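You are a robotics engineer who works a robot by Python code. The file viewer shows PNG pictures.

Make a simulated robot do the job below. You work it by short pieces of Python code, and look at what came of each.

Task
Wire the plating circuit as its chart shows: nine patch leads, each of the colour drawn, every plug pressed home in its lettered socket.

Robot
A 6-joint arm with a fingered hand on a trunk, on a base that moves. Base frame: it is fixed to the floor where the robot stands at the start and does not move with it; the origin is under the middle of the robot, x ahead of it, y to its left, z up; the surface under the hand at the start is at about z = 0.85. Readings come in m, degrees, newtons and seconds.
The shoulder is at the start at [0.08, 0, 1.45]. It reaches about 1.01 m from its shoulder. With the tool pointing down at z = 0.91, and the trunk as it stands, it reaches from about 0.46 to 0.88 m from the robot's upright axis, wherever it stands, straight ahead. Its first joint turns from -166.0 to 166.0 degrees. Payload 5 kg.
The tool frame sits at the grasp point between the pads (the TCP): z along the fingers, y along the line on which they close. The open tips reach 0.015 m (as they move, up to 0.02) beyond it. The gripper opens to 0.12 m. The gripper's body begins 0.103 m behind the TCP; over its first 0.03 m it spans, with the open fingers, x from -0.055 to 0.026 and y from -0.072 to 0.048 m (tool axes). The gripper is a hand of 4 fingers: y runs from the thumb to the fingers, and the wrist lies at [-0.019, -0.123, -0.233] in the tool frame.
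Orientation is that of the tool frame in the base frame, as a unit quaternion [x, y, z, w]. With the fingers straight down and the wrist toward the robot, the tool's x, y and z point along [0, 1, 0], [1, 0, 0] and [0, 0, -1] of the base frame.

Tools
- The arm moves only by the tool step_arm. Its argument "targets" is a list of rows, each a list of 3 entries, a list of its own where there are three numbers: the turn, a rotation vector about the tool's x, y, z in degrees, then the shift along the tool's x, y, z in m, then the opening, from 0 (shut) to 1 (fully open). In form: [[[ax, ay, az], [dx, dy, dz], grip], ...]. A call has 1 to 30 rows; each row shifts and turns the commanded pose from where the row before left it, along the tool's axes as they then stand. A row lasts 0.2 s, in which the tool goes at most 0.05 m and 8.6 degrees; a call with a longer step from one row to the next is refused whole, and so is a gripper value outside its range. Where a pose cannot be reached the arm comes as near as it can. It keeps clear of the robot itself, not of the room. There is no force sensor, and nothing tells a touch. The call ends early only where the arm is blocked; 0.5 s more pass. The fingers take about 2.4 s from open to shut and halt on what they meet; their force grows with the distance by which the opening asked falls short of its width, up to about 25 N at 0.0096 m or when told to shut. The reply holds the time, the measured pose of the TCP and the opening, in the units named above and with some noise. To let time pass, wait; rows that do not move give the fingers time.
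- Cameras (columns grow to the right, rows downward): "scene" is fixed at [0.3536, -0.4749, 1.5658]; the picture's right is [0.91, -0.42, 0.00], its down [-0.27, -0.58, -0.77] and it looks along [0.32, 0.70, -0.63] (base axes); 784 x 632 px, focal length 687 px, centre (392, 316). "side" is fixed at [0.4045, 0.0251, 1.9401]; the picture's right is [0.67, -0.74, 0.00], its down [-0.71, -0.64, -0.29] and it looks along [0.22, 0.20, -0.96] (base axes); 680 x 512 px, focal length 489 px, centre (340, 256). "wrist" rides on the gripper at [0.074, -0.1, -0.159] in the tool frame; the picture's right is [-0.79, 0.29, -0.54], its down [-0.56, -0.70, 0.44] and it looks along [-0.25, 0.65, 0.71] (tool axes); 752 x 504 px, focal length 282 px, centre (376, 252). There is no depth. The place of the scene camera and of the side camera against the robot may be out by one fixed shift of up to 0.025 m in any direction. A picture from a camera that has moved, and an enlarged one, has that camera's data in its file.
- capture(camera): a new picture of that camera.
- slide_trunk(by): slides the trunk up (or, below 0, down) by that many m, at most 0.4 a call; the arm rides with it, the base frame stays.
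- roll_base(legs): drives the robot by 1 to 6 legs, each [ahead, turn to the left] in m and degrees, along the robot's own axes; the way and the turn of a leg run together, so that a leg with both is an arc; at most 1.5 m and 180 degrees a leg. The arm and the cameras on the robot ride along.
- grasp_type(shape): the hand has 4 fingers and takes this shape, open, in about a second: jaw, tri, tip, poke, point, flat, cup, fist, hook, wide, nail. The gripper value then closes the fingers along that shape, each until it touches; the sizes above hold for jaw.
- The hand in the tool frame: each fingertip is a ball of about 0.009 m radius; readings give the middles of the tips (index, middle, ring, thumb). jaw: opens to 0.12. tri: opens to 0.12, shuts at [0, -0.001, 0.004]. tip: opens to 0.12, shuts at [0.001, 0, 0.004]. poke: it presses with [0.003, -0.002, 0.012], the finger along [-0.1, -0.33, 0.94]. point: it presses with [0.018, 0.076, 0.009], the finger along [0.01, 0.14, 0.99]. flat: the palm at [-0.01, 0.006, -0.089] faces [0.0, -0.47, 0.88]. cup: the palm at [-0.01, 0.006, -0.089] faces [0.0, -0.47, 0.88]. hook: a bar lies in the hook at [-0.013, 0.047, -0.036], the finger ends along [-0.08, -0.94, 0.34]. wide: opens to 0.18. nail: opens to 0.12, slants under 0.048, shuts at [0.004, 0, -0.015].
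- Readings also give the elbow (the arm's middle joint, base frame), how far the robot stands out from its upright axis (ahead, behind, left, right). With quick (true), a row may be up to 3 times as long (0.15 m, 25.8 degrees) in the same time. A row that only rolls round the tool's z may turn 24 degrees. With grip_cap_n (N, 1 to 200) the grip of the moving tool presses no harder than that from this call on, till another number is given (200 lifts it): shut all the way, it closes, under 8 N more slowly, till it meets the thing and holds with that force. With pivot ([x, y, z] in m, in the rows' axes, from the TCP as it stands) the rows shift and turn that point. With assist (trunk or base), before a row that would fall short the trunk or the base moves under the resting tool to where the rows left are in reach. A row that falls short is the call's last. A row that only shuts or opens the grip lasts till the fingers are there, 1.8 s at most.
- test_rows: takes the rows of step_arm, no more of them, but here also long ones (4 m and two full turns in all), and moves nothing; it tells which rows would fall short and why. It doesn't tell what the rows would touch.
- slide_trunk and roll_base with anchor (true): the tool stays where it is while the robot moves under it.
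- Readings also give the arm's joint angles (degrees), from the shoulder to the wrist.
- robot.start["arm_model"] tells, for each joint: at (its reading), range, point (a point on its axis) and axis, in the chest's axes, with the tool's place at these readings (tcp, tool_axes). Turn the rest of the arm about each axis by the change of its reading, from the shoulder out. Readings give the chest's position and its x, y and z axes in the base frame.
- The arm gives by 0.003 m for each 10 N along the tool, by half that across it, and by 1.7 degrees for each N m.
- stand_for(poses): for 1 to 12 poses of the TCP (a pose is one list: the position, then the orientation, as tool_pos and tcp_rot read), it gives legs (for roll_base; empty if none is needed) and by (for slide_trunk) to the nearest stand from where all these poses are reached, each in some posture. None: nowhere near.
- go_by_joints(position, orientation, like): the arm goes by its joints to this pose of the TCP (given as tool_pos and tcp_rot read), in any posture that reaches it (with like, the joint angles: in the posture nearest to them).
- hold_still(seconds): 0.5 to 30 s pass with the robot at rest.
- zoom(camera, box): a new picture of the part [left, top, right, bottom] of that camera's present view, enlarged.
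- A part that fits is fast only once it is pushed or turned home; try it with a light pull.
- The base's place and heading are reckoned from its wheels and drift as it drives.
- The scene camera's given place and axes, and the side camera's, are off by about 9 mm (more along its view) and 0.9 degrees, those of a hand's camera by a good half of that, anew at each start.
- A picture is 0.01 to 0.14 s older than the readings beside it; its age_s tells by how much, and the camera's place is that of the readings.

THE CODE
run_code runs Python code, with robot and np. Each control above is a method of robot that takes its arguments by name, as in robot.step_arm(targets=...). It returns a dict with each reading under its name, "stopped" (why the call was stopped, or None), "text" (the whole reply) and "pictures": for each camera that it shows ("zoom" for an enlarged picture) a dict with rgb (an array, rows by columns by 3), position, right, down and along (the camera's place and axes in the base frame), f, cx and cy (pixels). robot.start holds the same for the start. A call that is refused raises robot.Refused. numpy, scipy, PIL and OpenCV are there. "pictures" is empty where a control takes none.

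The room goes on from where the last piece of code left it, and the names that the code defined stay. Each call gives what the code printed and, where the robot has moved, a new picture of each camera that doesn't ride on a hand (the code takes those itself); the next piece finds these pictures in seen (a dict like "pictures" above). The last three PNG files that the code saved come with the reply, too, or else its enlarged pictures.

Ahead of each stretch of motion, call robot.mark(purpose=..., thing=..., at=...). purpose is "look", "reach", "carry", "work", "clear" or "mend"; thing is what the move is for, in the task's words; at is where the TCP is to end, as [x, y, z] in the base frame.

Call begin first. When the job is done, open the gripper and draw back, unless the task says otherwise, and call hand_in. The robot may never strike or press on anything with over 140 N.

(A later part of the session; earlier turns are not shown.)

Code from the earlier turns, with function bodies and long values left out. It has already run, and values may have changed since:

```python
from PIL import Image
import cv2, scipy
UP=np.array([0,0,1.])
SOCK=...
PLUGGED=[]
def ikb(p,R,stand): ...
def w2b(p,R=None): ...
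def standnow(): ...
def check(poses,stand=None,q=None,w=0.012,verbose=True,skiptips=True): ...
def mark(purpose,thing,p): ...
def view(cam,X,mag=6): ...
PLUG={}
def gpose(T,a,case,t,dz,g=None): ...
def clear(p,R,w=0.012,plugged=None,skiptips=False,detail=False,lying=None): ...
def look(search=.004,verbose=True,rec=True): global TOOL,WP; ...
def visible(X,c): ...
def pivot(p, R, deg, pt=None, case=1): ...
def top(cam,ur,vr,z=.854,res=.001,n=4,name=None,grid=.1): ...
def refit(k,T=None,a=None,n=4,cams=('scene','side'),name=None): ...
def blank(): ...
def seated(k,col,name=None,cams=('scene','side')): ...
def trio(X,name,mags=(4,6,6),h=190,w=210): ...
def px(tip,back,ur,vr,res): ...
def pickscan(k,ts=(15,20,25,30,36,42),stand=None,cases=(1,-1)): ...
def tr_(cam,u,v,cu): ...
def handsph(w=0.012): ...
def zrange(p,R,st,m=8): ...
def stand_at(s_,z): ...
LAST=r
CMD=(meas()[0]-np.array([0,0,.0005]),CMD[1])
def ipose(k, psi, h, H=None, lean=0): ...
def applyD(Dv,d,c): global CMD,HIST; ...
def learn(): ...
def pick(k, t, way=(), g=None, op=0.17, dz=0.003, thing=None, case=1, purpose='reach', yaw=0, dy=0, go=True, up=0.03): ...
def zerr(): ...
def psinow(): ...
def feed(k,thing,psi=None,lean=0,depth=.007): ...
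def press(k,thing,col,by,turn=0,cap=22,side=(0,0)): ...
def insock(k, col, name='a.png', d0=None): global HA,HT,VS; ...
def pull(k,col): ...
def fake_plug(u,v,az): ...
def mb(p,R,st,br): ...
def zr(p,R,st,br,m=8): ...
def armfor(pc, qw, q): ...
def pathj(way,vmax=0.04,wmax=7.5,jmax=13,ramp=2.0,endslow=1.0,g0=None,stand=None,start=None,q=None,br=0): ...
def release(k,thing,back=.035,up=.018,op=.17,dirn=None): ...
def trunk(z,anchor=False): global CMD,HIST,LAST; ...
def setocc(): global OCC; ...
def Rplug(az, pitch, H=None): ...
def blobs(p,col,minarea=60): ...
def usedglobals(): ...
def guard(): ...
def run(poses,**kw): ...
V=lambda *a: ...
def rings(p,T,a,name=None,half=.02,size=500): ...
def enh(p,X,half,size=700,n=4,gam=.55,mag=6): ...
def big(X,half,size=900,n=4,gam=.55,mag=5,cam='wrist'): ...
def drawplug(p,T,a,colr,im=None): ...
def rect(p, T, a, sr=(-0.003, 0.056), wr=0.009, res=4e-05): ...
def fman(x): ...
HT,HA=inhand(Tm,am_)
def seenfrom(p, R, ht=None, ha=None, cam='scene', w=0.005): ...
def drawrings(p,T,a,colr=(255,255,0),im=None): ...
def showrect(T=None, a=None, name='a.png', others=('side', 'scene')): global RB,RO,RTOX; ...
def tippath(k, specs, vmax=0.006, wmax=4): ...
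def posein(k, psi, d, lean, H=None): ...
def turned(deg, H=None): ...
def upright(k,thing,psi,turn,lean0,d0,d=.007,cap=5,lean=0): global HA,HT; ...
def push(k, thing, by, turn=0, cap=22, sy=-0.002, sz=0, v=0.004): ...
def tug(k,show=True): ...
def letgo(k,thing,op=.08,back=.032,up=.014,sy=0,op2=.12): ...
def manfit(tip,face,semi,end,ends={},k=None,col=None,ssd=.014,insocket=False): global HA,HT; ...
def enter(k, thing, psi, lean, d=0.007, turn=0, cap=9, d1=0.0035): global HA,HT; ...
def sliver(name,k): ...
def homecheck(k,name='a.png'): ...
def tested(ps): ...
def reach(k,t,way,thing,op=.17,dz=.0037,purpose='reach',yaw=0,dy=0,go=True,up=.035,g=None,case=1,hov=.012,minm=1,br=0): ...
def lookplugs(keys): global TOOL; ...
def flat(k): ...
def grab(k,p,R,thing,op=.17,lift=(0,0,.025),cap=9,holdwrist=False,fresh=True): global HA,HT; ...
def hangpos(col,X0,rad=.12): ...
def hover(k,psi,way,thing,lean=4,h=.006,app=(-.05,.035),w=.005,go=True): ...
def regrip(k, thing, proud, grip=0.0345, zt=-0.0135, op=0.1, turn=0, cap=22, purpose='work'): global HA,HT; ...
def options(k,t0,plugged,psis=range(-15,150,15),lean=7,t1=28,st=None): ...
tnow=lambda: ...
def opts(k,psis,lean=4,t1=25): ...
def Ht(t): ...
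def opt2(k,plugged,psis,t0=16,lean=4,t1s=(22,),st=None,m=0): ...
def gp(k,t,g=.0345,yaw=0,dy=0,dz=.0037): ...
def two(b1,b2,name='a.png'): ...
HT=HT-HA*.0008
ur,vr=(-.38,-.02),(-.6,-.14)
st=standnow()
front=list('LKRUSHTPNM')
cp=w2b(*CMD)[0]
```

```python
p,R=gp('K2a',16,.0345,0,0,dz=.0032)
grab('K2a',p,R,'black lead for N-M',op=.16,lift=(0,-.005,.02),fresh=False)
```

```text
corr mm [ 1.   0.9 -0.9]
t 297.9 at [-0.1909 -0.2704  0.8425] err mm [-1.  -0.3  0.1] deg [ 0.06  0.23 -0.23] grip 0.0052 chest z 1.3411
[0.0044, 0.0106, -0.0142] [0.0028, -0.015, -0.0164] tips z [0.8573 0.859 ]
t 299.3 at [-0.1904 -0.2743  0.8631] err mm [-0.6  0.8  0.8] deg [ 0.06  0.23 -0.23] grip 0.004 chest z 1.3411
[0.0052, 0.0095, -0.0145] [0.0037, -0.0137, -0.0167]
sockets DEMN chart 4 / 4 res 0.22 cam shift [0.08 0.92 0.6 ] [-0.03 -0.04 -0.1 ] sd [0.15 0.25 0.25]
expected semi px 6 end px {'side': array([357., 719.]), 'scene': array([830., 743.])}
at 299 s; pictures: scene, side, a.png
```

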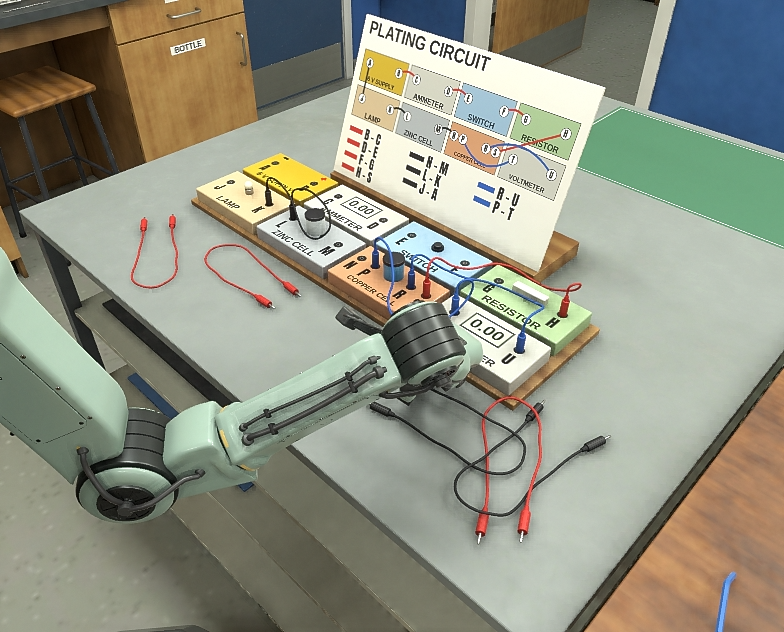

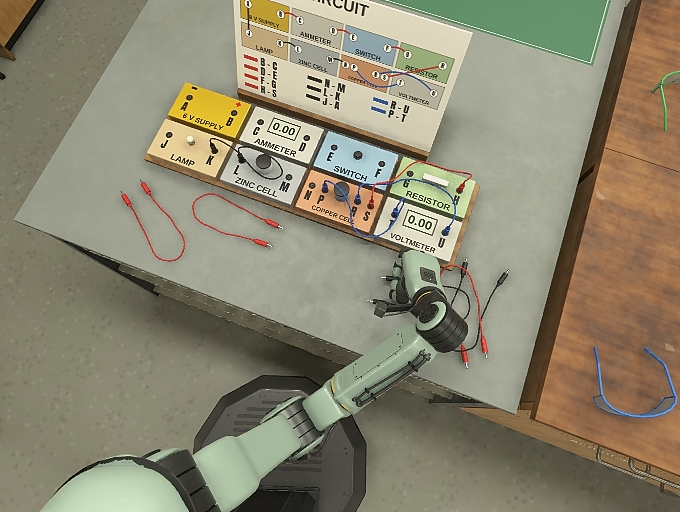

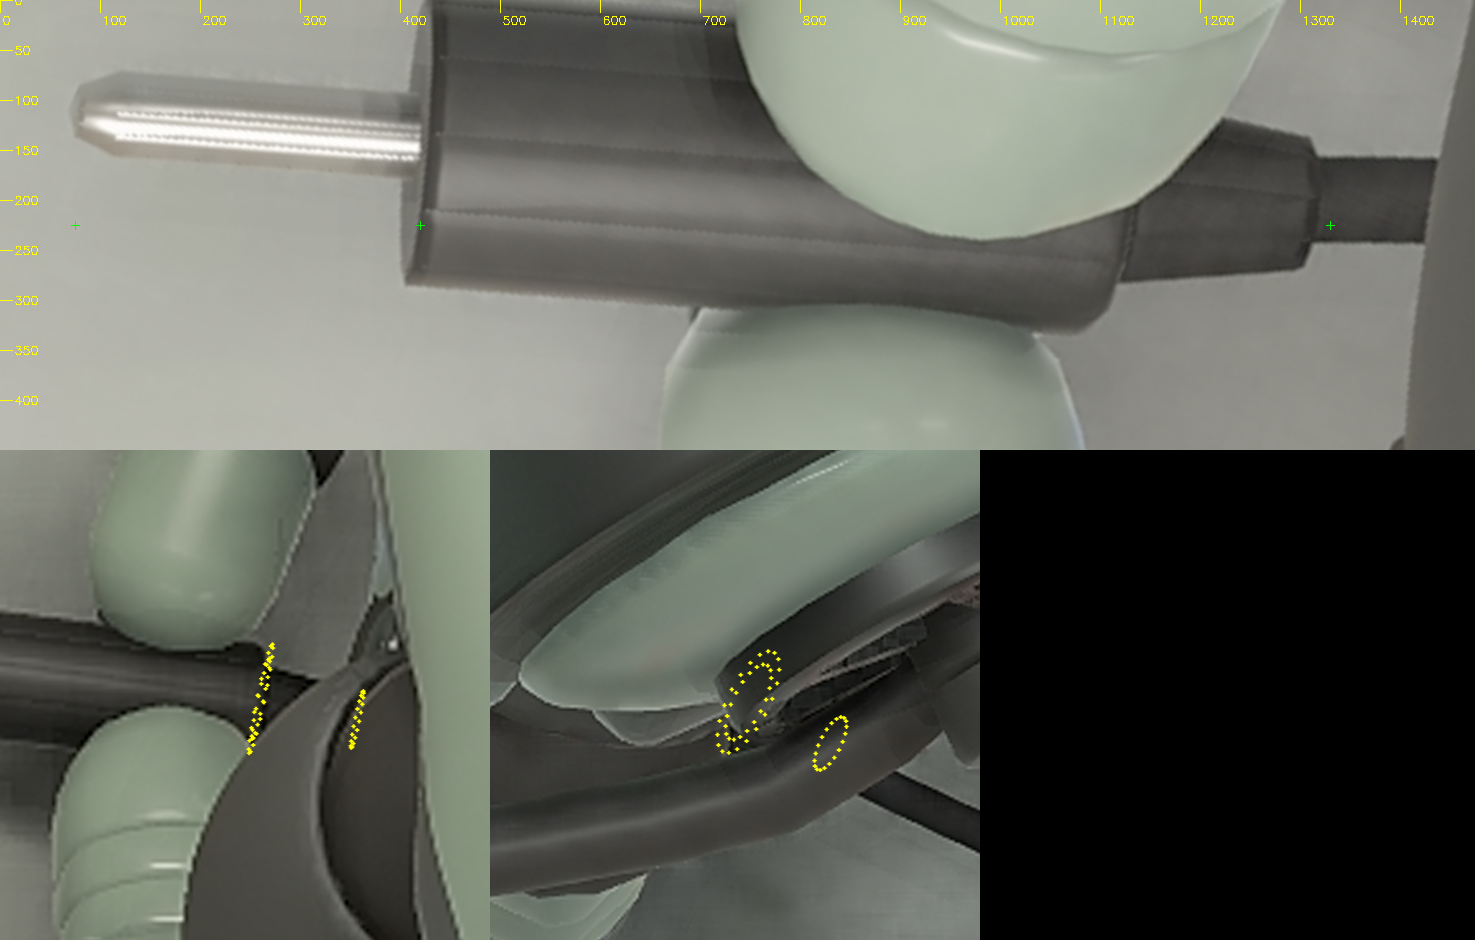

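```python
T_,a_=manfit((74,111),(415,135),11,(1306,203));PLUG.pop('K2a');PLUG.pop('K2b')
way=[(V(-.195,-.31,.92),[44,-97,-20],0),(V(-.205,-.385,1.02),[60,-92,3],0),(V(-.21,-.42,1.125),[70,-78,30],0)]
ps=pathj(way,vmax=.022);mm,dq,cl,qe=check(ps,w=.005);assert mm>3 and cl[0]>.003
mark('carry','black lead for N-M',ps[-1][0]+UP*.22);r=run(ps);trunk(1.56)
two([360,310,660,570],[360,235,540,380]);print(LAST['grip_width'])
```

```text
res max 0.3 [] in hand [ 0.0352 -0.005  -0.0018] [ 0.9546 -0.0858  0.2852] t=16.6 tips [12.2 12.8] sd [0.5 0.1 0.8] 
rows 16 margin 18 maxdq 5 elbow z 0.95 clear (0.0278, 'table', 'thumb', 0) q_end [ 81.  15.   0. 115.  70. -78.  30.]
t 302.9 at [-0.2102 -0.42    1.1255] err mm [-0.2  0.   0.5] deg [ 0.08  0.01 -0.02] grip 0.0037 chest z 1.3411
trunk 1.561 None at [-0.2106 -0.4192  1.3437] err mm [-0.6  1.  -0.8] deg [ 0.08  0.01 -0.02]
0.0037
at 306 s; pictures: scene, side, a.png
```

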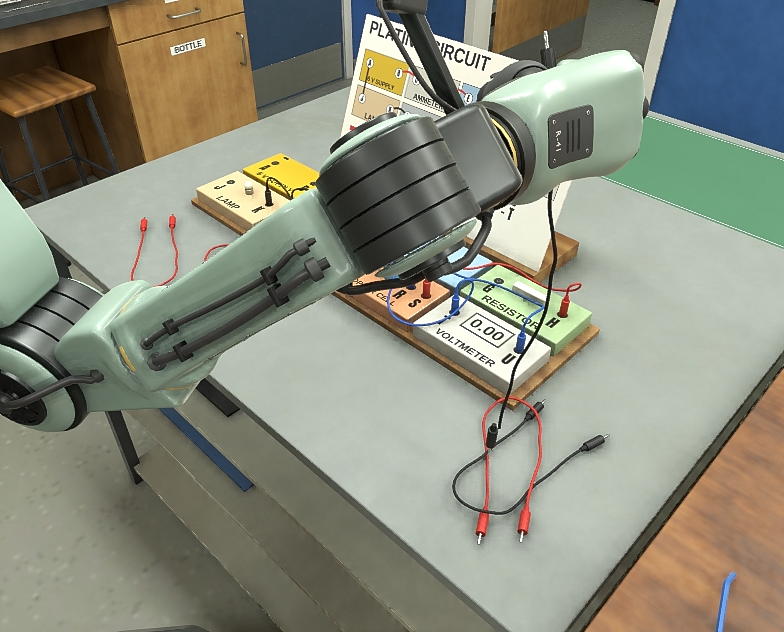

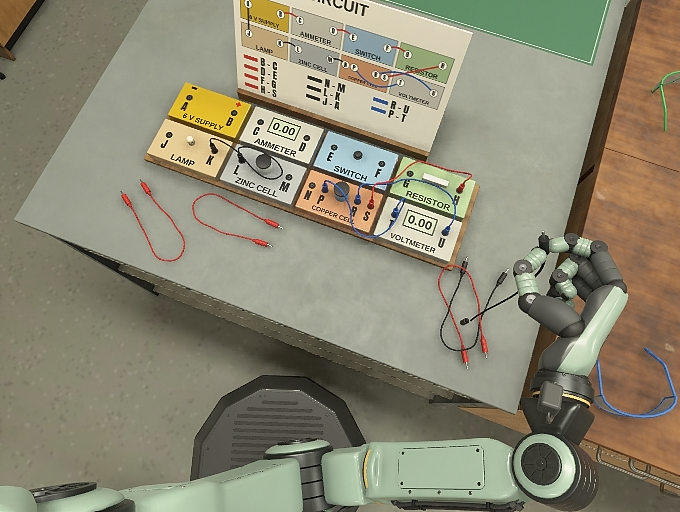

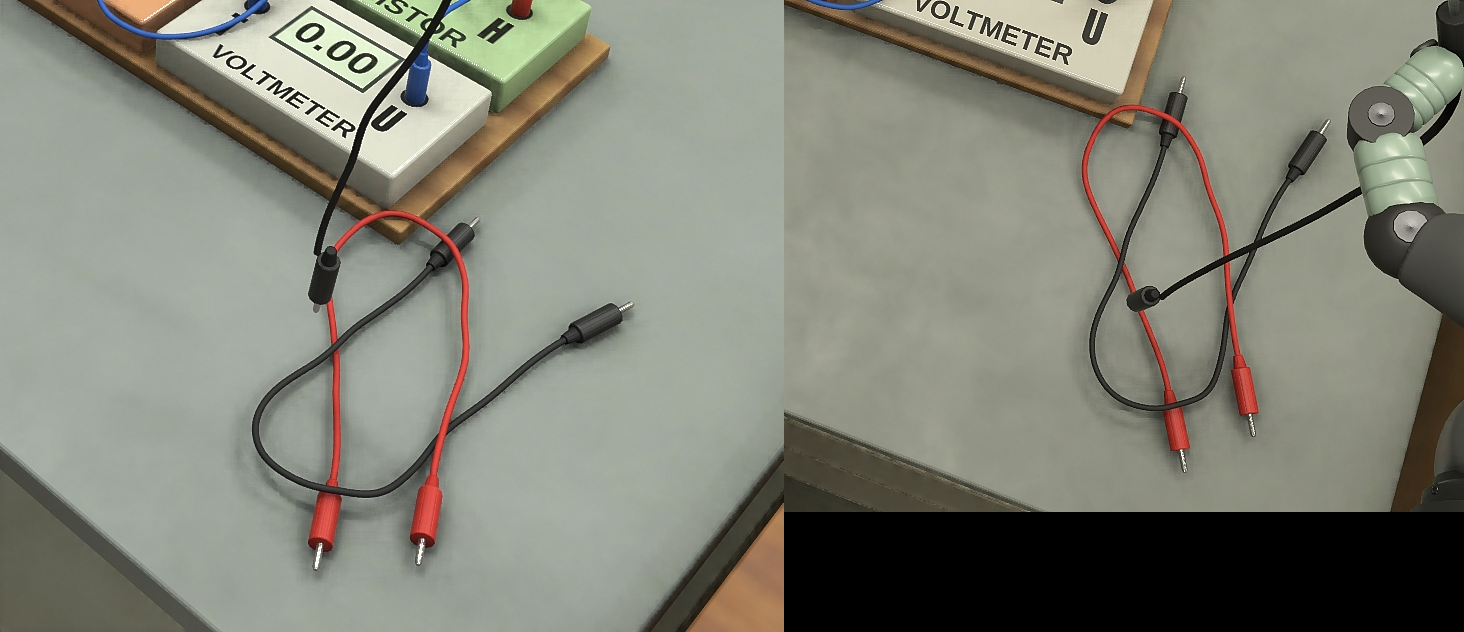

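```python
way=[(V(-.26,-.15,1.345),[78,-85,25],0),(V(-.305,.145,1.335),[85,-90,22],0)]
ps=pathj(way,vmax=.036,ramp=6.3,endslow=1);mm,dq,cl,qe=check(ps,w=.005);assert mm>3
print(np.round(ps[-1][0]+ps[-1][1]@(HT-HA*.075),3))
mark('carry','black lead for N-M',ipose('N',48,.009)[0]);run(ps)
def hang(X0,n=3):
    ims=[]
    for i in range(n):
        ims.append(np.vstack([cv2.resize(view(c,X0,4)['rgb'],(392,300)) for c in('scene','side')]))
    Image.fromarray(np.hstack(ims)).save('a.png')
hang(V(-.29,.11,.9))
```

```text
rows 23 margin 11 maxdq 6 elbow z 1.15 clear (0.3821, 'pR', 'wrist', 22) q_end [ 20.   9.   0. 120.  85. -90.  22.]
[-0.281  0.124  1.306]
t 311.3 at [-0.3048  0.1432  1.3368] err mm [ 0.2 -1.8  1.8] deg [ 0.29 -0.06  0.  ] grip 0.0036 chest z 1.5609
at 312 s; pictures: scene, side, a.png
```

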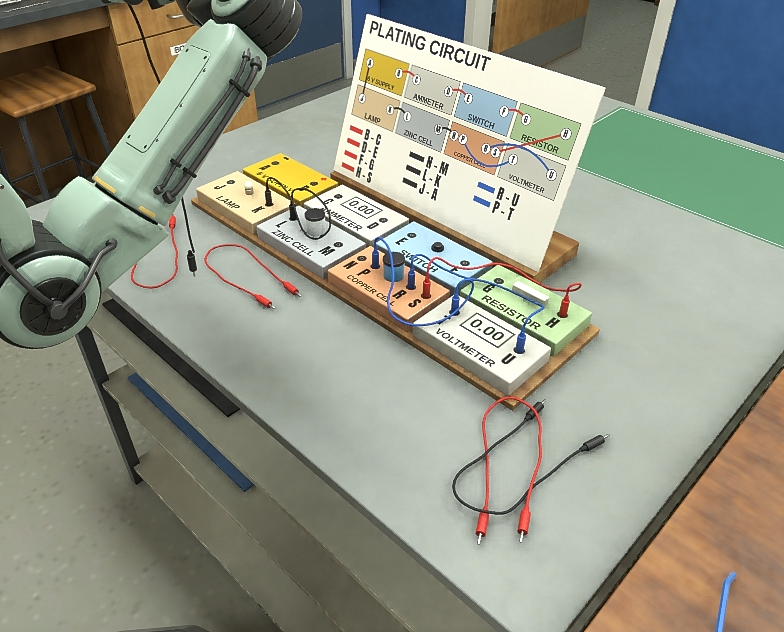

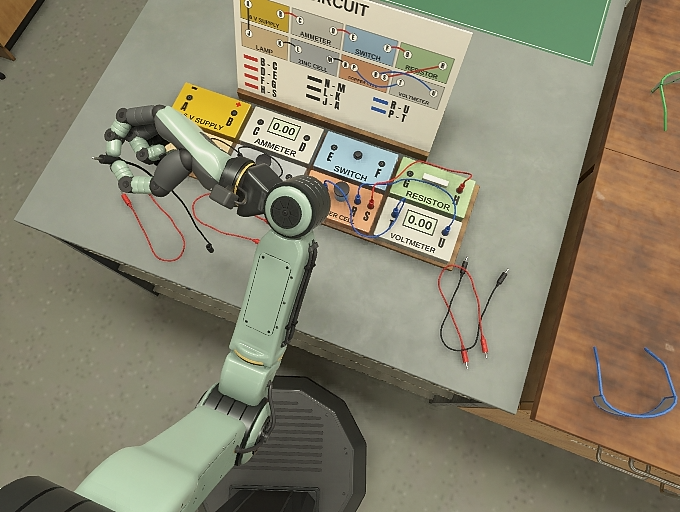

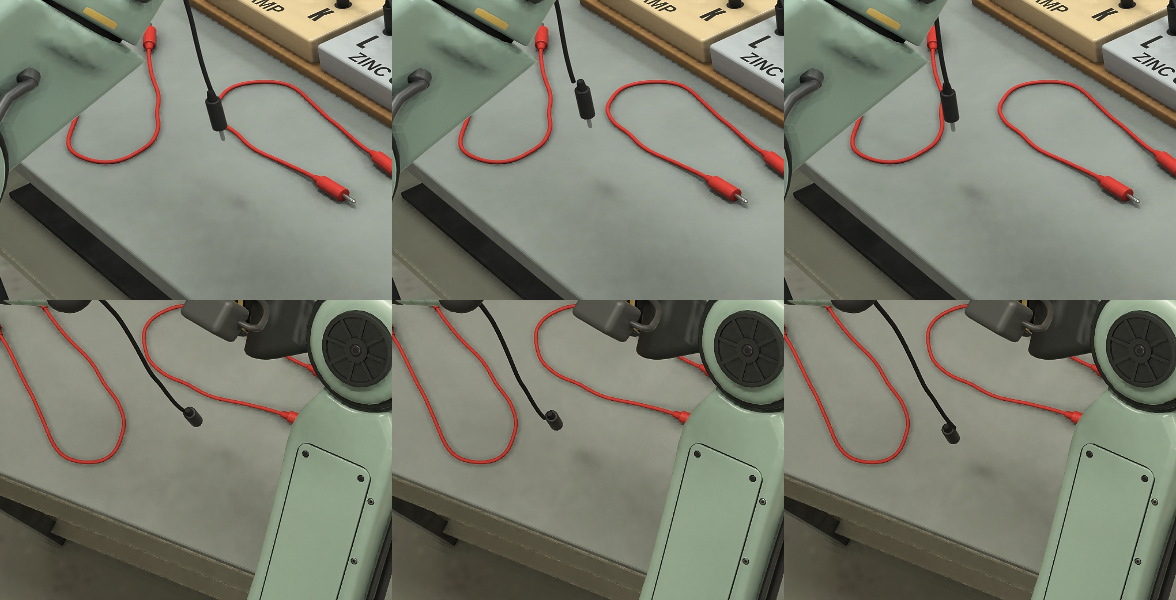

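```python
way=[(V(-.312,.135,1.298),[85,-91,15],0),(V(-.306,.075,1.25),[85,-93,-12],0),(V(-.282,.015,1.205),[82,-92,-60],0)]
ps=pathj(way,vmax=.02,wmax=8);mm,dq,cl,qe=check(ps,w=.005);assert mm>3
c_=clear(ps[-1][0]-UP*.22,ps[-1][1],.005,lying=PLUG);print(c_);assert c_[0]>.02
run(ps);trunk(1.34);look()
def wrect(name='b.png',T=None,a=None):
    showrect(T,a,name=name,others=());Image.open(name).crop((0,0,1475,450)).save(name)
wrect()
```

```text
rows 14 margin 22 maxdq 8 elbow z 1.15 clear (0.3343, 'table', 'thumb', 13) q_end [ 39.  -4.   0. 123.  82. -92. -60.]
(0.1143, 'table', 'thumb')
t 318.0 at [-0.2823  0.0129  1.208 ] err mm [-0.3 -2.1  3. ] deg [-0.07  0.1  -0.12] grip 0.0036 chest z 1.5609
trunk 1.3412 None at [-0.2824  0.0138  0.9873] err mm [-0.4 -1.4  2.6] deg [ 0.22 -0.17 -0.06]
sockets DEJM chart 30 / 30 res 0.37 cam shift [-0.53  1.69  2.81] [-0.14  0.04 -0.  ] sd [0.15 0.16 0.26]
expected semi px 11 end px {}
at 321 s; pictures: scene, side, b.png
```

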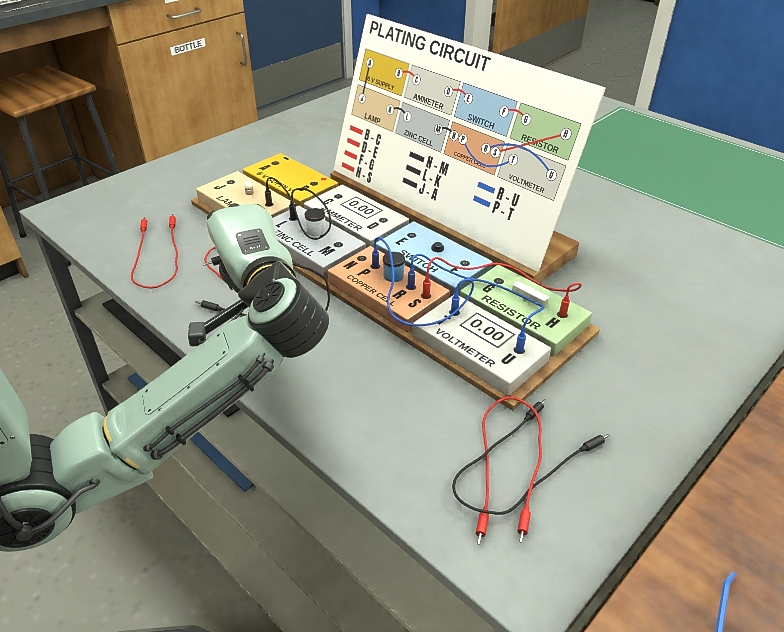

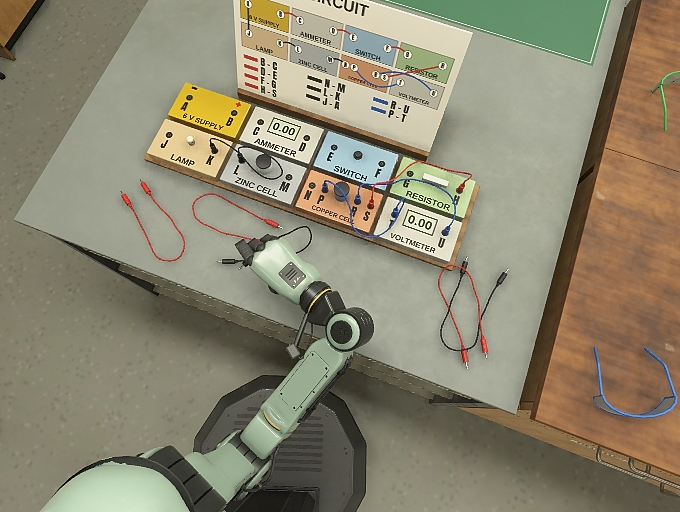

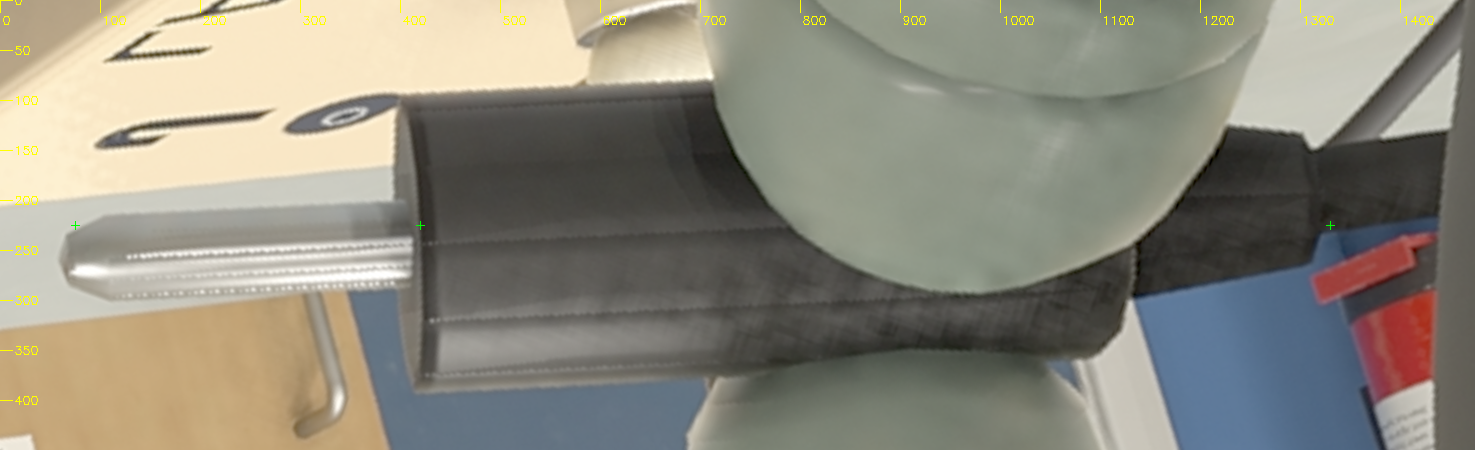

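```python
T_,a_=manfit((64,260),(408,244),12.5,(1308,197))
opts('N',(45,50,55,60),t1=22)
hover('N',52,[],'black lead to socket N',app=(-.05,.045))
```

```text
res max 0.4 [] in hand [ 0.036  -0.0039 -0.0026] [ 0.9671 -0.0495  0.2495] t=14.5 tips [12.4 12.8] sd [0.6 0.8 0.2] 
45 [(0.0123, 'pP', 'thumb'), (0.0211, 'zinc', 'index')] [(0.0136, 'pP', 'thumb'), (0.0173, 'zinc', 'index')] 41 41
50 [(0.0107, 'pP', 'thumb'), (0.0221, 'mod', 'thumb')] [(0.012, 'pP', 'thumb'), (0.0223, 'zinc', 'index')] 38 38
55 [(0.0092, 'pP', 'thumb'), (0.0221, 'mod', 'thumb')] [(0.0103, 'pP', 'thumb'), (0.025, 'table', 'cam')] 36 36
60 [(0.0072, 'pP', 'thumb'), (0.0221, 'mod', 'thumb')] [(0.0081, 'pP', 'thumb'), (0.025, 'table', 'cam')] 34 35
rows 16 margin 15 maxdq 10 elbow z 0.93 clear (0.0112, 'pP', 'thumb', 15) q_end [  2.   3.   0. 107. -28. -37. -50.]
t 324.8 at [-0.0416 -0.0303  0.9294] err mm [ 1.1 -0.5 -0.5] deg [ 0.03  0.1  -0.19] grip 0.0036 chest z 1.3412
sockets - chart 21 / 21 res 0.20 cam shift [-0.57  0.18  0.96] [ 0.06 -0.08  0.06] sd [0.25 0.34 0.66]
expected semi px 12 end px {'side': array([246., 640.]), 'scene': array([741., 598.])}
at 325 s; pictures: scene, side, a.png
```

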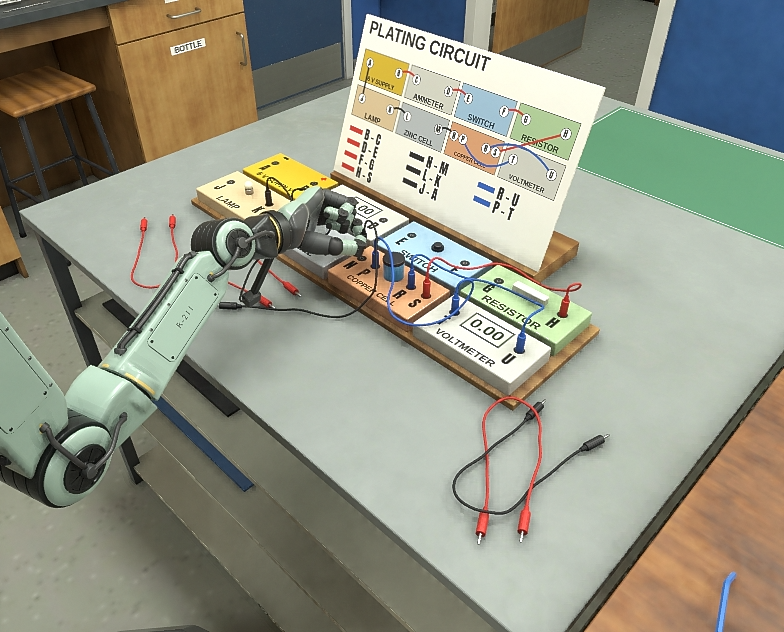

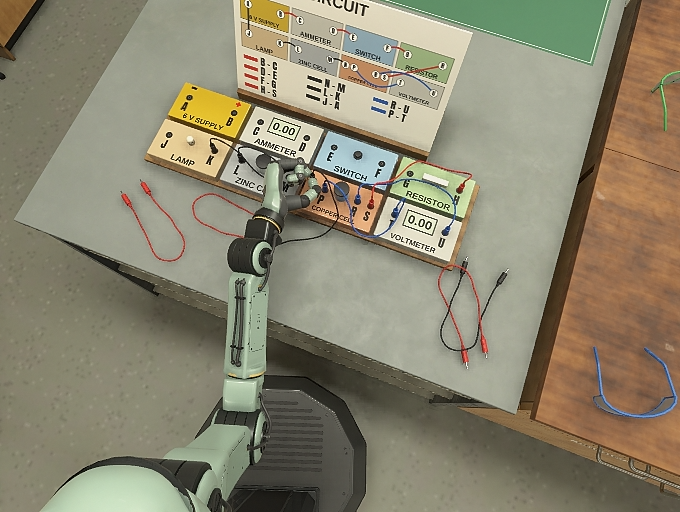

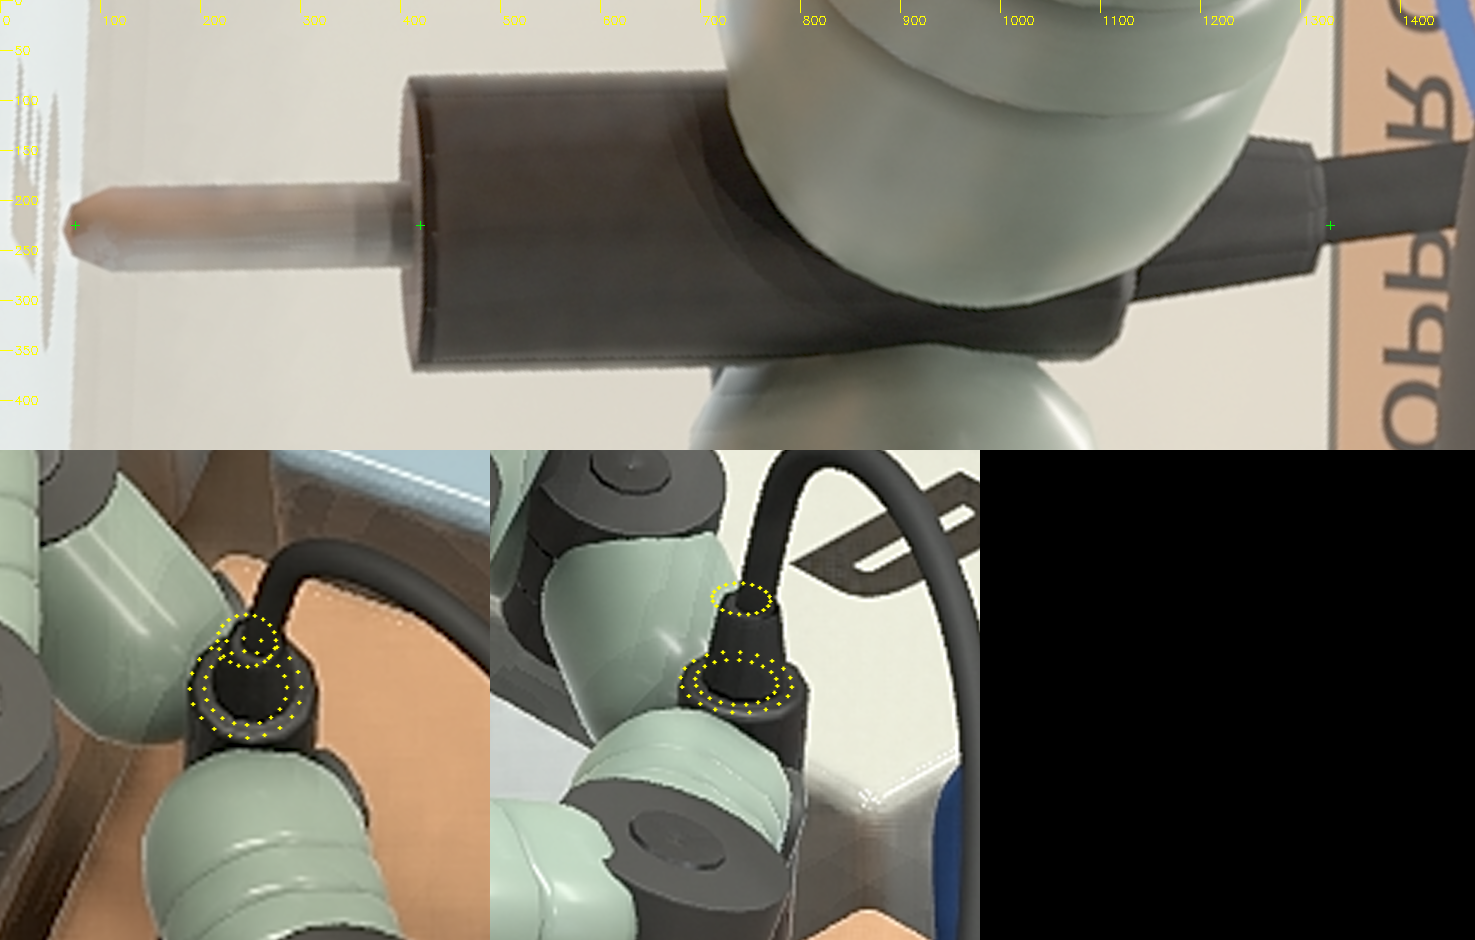

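```python
T_,a_=manfit((68,230),(412,224),12,(1313,208),{'side':(257,640),'scene':(751,603)},k='N',col='K')
enter('N','black plug into socket N',52,3,d=.0055,turn=21-tnow())
```

```text
res max 1.5 [21, 22] in hand [ 0.0361 -0.0034 -0.002 ] [ 0.9699 -0.0345  0.2411] t=14.0 tips [12.6 13.1] sd [0.5 0.1 0.1] ('rel', array([1.54, 0.44, 6.92]), 'lean', array([-3.2,  3.5]))
rows 7 margin 36 maxdq 3 elbow z 0.94 clear (0.0108, 'pP', 'thumb', 3) q_end [  2.   3.   0. 107. -25. -38. -51.]
t 326.4 at [-0.0455 -0.0263  0.9177] err mm [0.2 2.  1.2] deg [-0.1  -0.07  0.14] grip 0.0039 chest z 1.3413
give mm 1.1 [0.0052, 0.0095, -0.0145] [0.003, -0.0137, -0.0166]
sockets - chart 12 / 12 res 0.27 cam shift [0.58 2.25 1.22] [-0.07  0.04 -0.06] sd [0.38 0.64 0.93]
rel if unslipped [-0.14  0.28 -4.53] [ 0.1 -0.1]
expected semi px -10 end px {'side': array([239., 645.]), 'scene': array([732., 600.])}
at 326 s; pictures: scene, side, a.png
```

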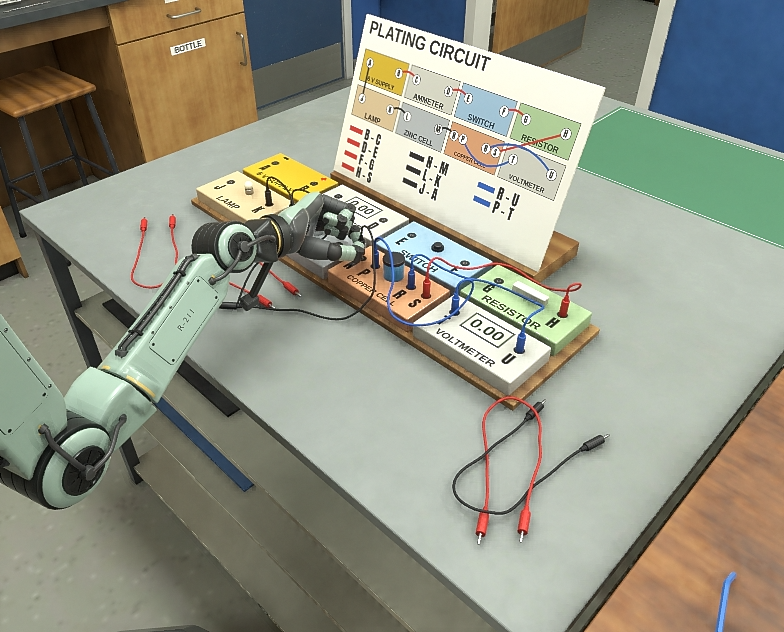

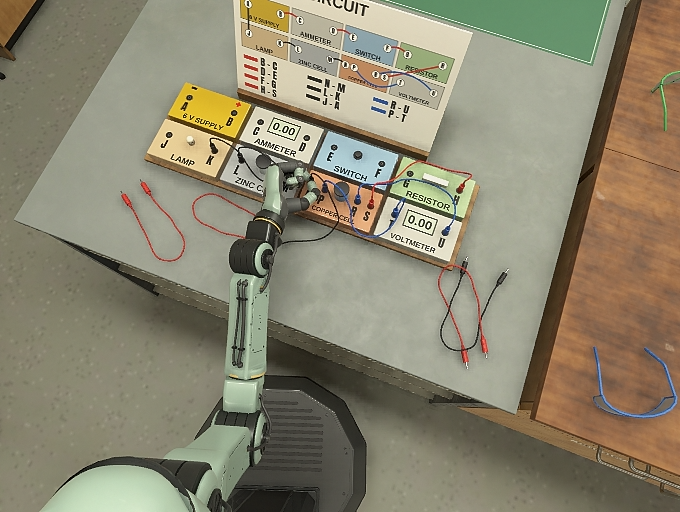

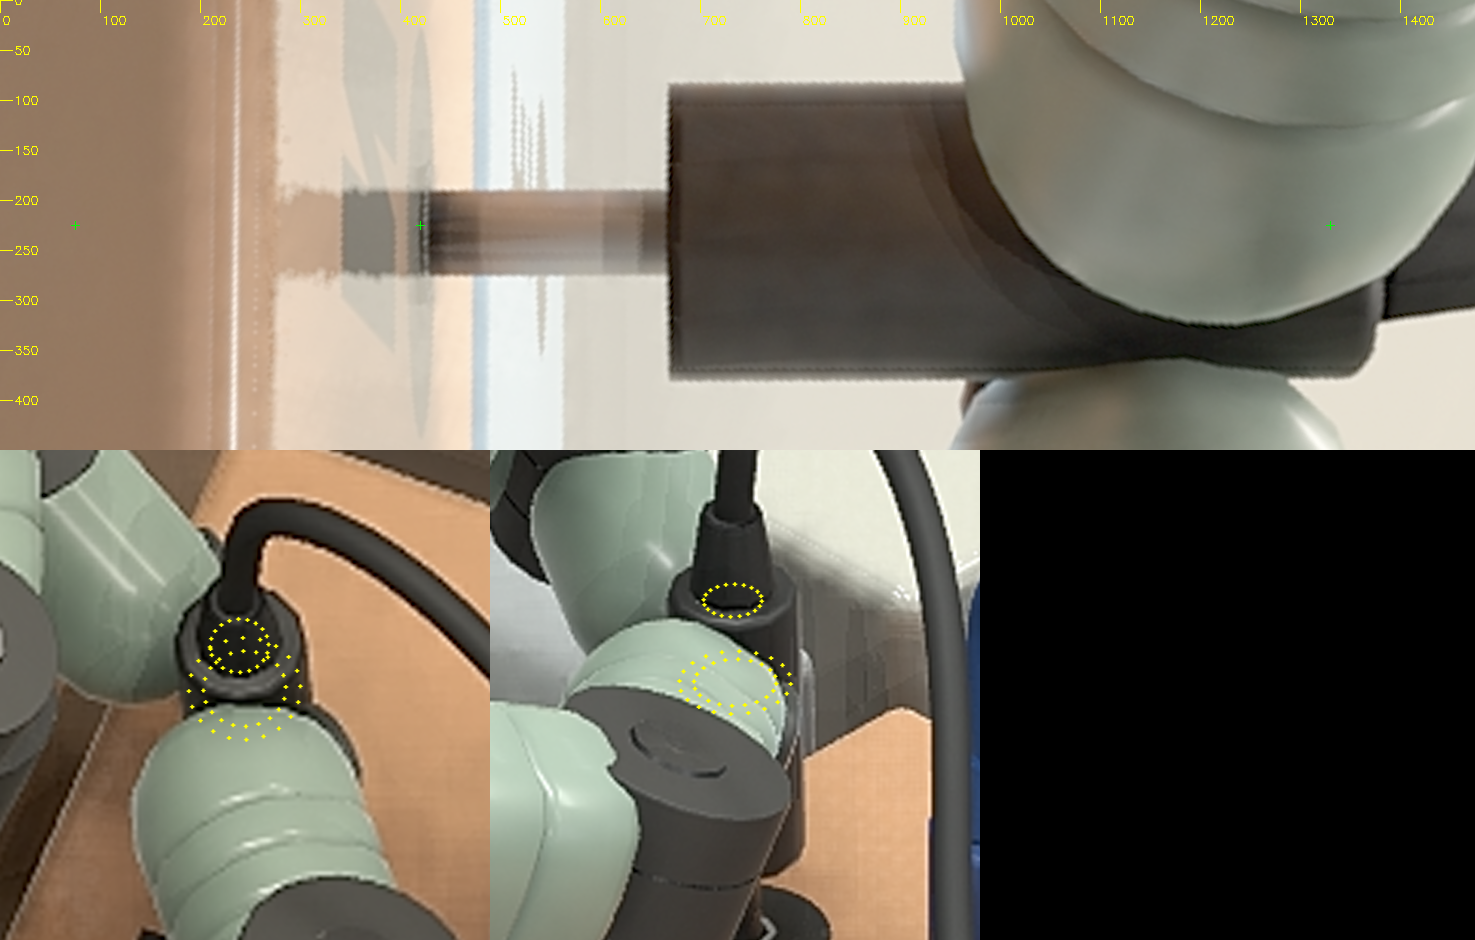

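```python
HT=HT-HA*.0006
push('N','press the black plug home in socket N',.0168,turn=2,sz=0,sy=-.001)
look();wrect('a.png',SOCK['N']-UP*.0138,-UP)
```

```text
rows 7 margin 37 maxdq 0 elbow z 0.94 clear (0.0023, 'mod', 'thumb', 6) q_end [  3.   3.   0. 105. -23. -37. -51.]
cam [(0.0239, 'table', 'cam')]
t 328.0 at [-0.0464 -0.0279  0.906 ] err mm [-0.   1.2  6.6] deg [-0.21 -0.3   0.05] grip 0.002 chest z 1.3411
give mm 5.5 [0.0052, 0.0095, -0.0145] [0.0013, -0.0124, -0.0171]
sockets - chart 13 / 13 res 0.22 cam shift [0.18 0.79 0.91] [ 0.02 -0.07 -0.08] sd [0.47 1.19 1.08]
expected semi px -4 end px {}
at 328 s; pictures: scene, side, a.png
```

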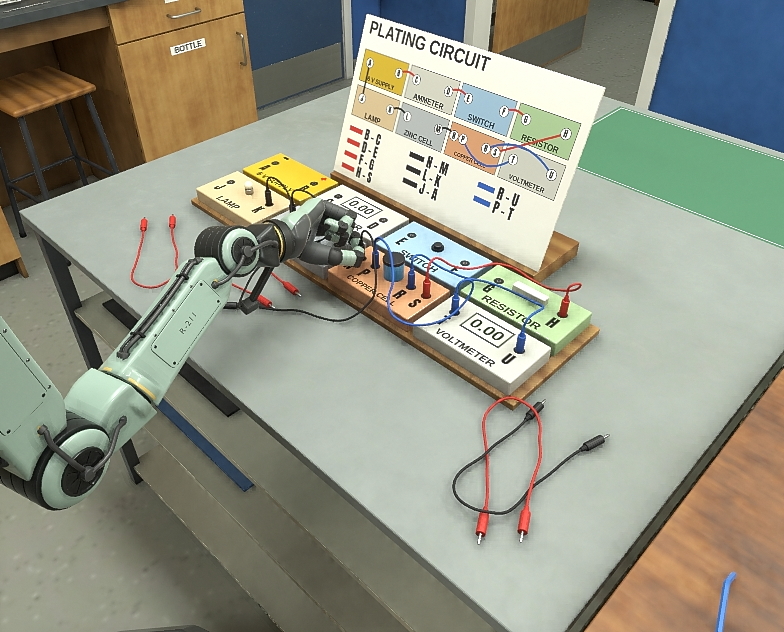

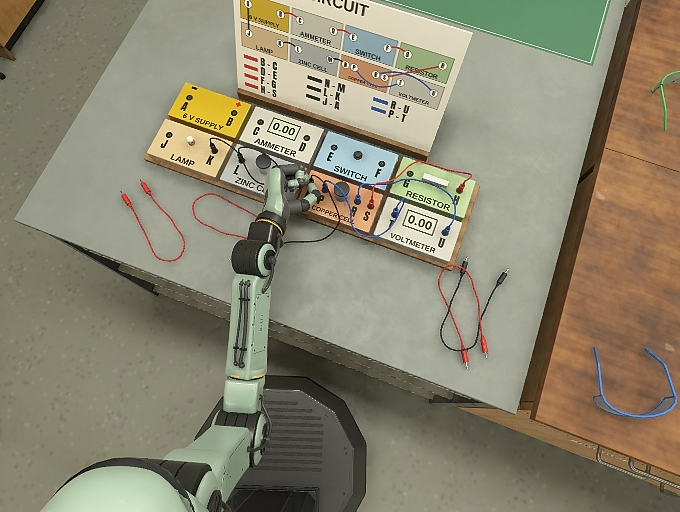

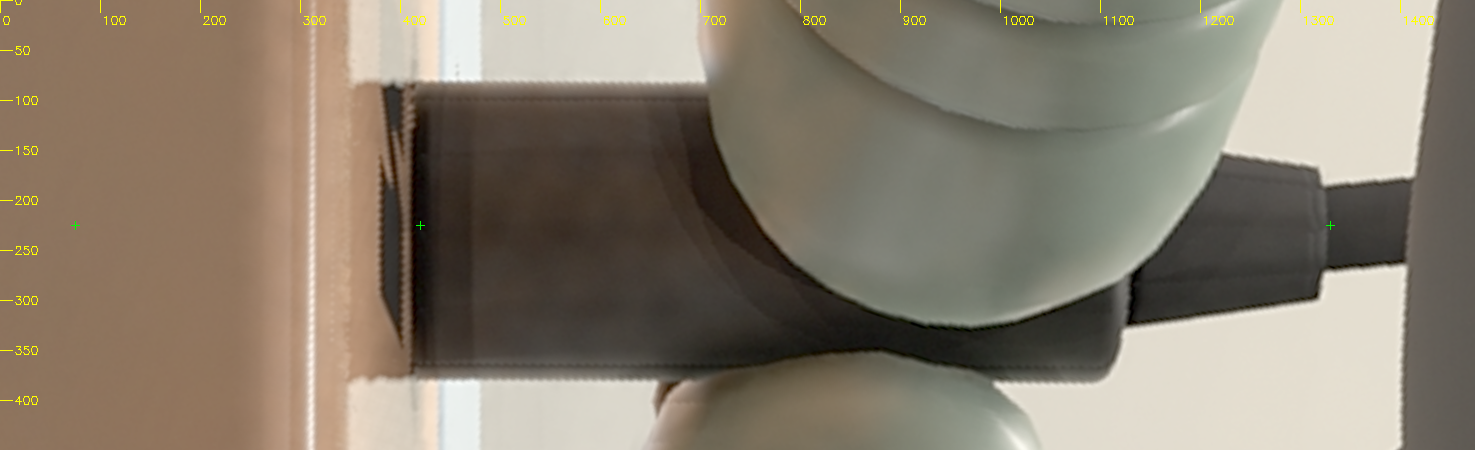

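```python
tug('N',show=False);homecheck('N','b.png')
T_,a_=insock('N','K','c.png') if False else (None,None)
hd=letgo('N','black plug in socket N',op=.09,sy=.0005,op2=.14,back=.032,up=.02);PLUGGED.append('N')
OCC=None;seated('N','K',cams=('scene',));seated('P','B')
ur,vr=(-.39,.02),(-.2,.25)
o=np.hstack([top(c,ur,vr,res=.0006) for c in('scene','side')]);Image.fromarray(o).save('a.png')
```

```text
t 328.9 at [-0.0465 -0.028   0.9064] err mm [-0.1  1.1 -0.4] deg [-0.01  0.06  0.06] grip 0.002 chest z 1.3408
hand rose mm 0.4 [0.0052, 0.0095, -0.0145] [0.0013, -0.0124, -0.0171]
sockets - chart 15 / 15 res 0.19 cam shift [1.12 0.59 0.24] [-0.1  -0.06  0.06] sd [0.43 1.   0.95]
expected semi px -5 end px {}
rows 5 margin 34 maxdq 2 elbow z 0.93 clear (0.0108, 'mod', 'thumb', 0) q_end [ -1.   1.   0. 112. -26. -44. -49.]
t 330.8 at [-0.0701 -0.0081  0.9258] err mm [ 0.9  0.6 -1.1] deg [-0.15  0.13  0.09] grip 0.0164 chest z 1.3409
N depth mm 13.6 off [-0.2 -0.3] lean [-0.2  0.4] E 23
P depth mm 14.0 off [ 0. -1.] lean [-0.4 -0.7] E -11
at 331 s; pictures: scene, side, b.png, a.png
```

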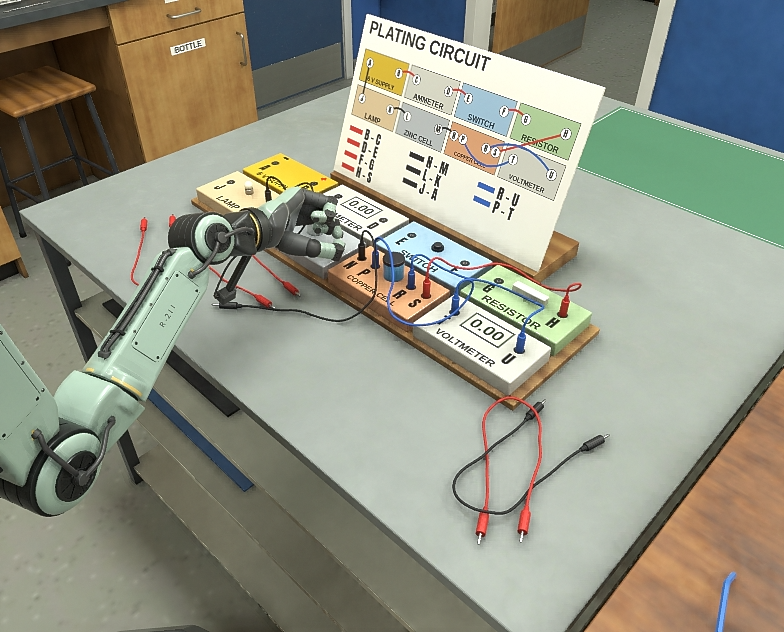

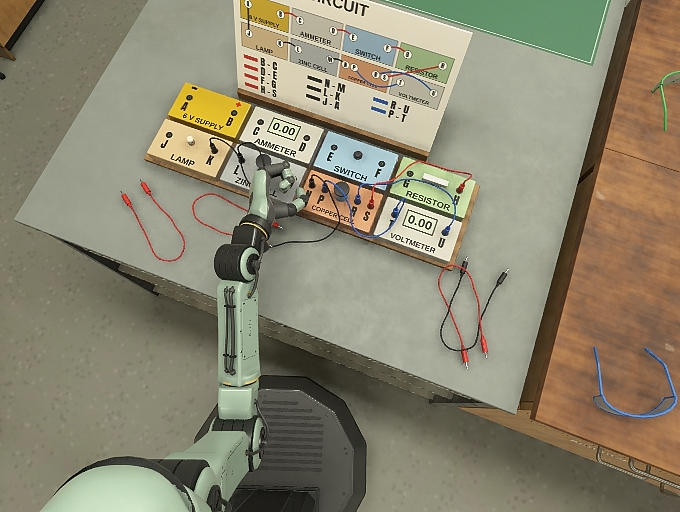

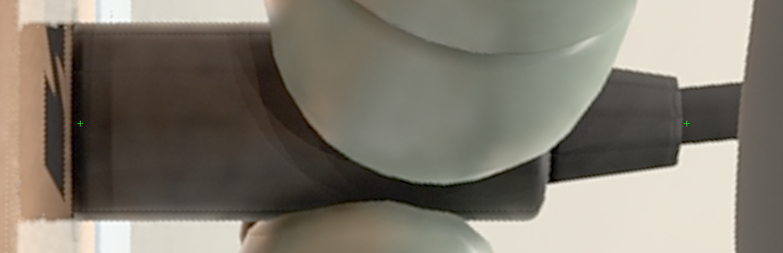

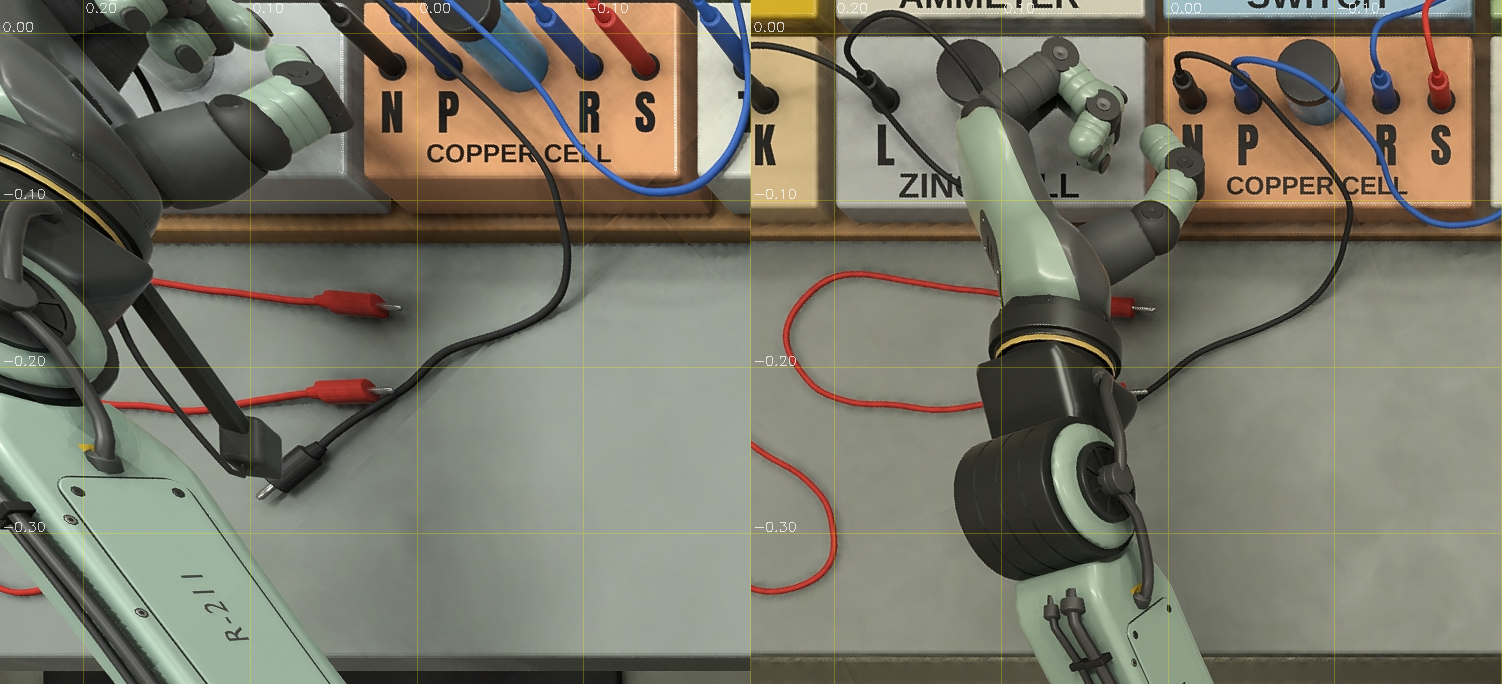

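```python
refit('K2b',*px((258,498),(327,444),ur,vr,.0006),cams=('scene',));refit('R2b',cams=('scene',))
cp=w2b(*CMD)[0]
p,R,ps=reach('K2b',16,[(cp+V(-.05,.025,.035),None,.15)],'free plug of the black lead',g=.0345,op=.16,up=.04,hov=.014)
look();setocc();refit('K2b',cams=('wrist','scene','side'),name='a.png')
```

```text
K2b energy [np.float64(26.9), np.float64(26.9), np.float64(26.8), np.float64(26.8), np.float64(7.3)] tip spread mm [0.05 0.04 0.04]
plug tip [-0.2802  0.0933  0.8563] axis [-0.6392  0.769   0.0015] inl [56] sd mm [0.24 0.44 0.39]
R2b energy [np.float64(32.9), np.float64(32.5), np.float64(32.2), np.float64(31.9), np.float64(31.6)] tip spread mm [0.15 0.06 0.25]
plug tip [-0.2156  0.0116  0.8567] axis [ 0.0308 -0.9995  0.0102] inl [53] sd mm [0.27 0.43 0.4 ]
rows 15 margin 16 maxdq 5 elbow z 0.93 clear (0.0185, 'table', 'thumb', 14) q_end [ 13.   2.   0. 119.  31. -94. -18.]
grasp clear [(0.0009, 'R2b', 'ring'), (0.0045, 'table', 'thumb'), (0.0301, 'R2a', 'ring')] marg 23
t 334.3 at [-0.2581  0.0671  0.8584] err mm [-0.4 -0.7  0.7] deg [-0.22  0.09  0.02] grip 0.0192 chest z 1.3409
sockets ABCJ chart 37 / 37 res 0.17 cam shift [-1.07  1.65  1.41] [-0.02  0.08 -0.02] sd [0.11 0.28 0.2 ]
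K2b energy [np.float64(36.4), np.float64(36.2), np.float64(36.1), np.float64(35.2), np.float64(34.4)] tip spread mm [0.03 0.01 0.14]
plug tip [-0.2796  0.0934  0.8549] axis [-0.6087  0.7917 -0.0519] inl [36, 12, 26] sd mm [0.06 0.06 0.14]
at 334 s; pictures: scene, side, a.png
```

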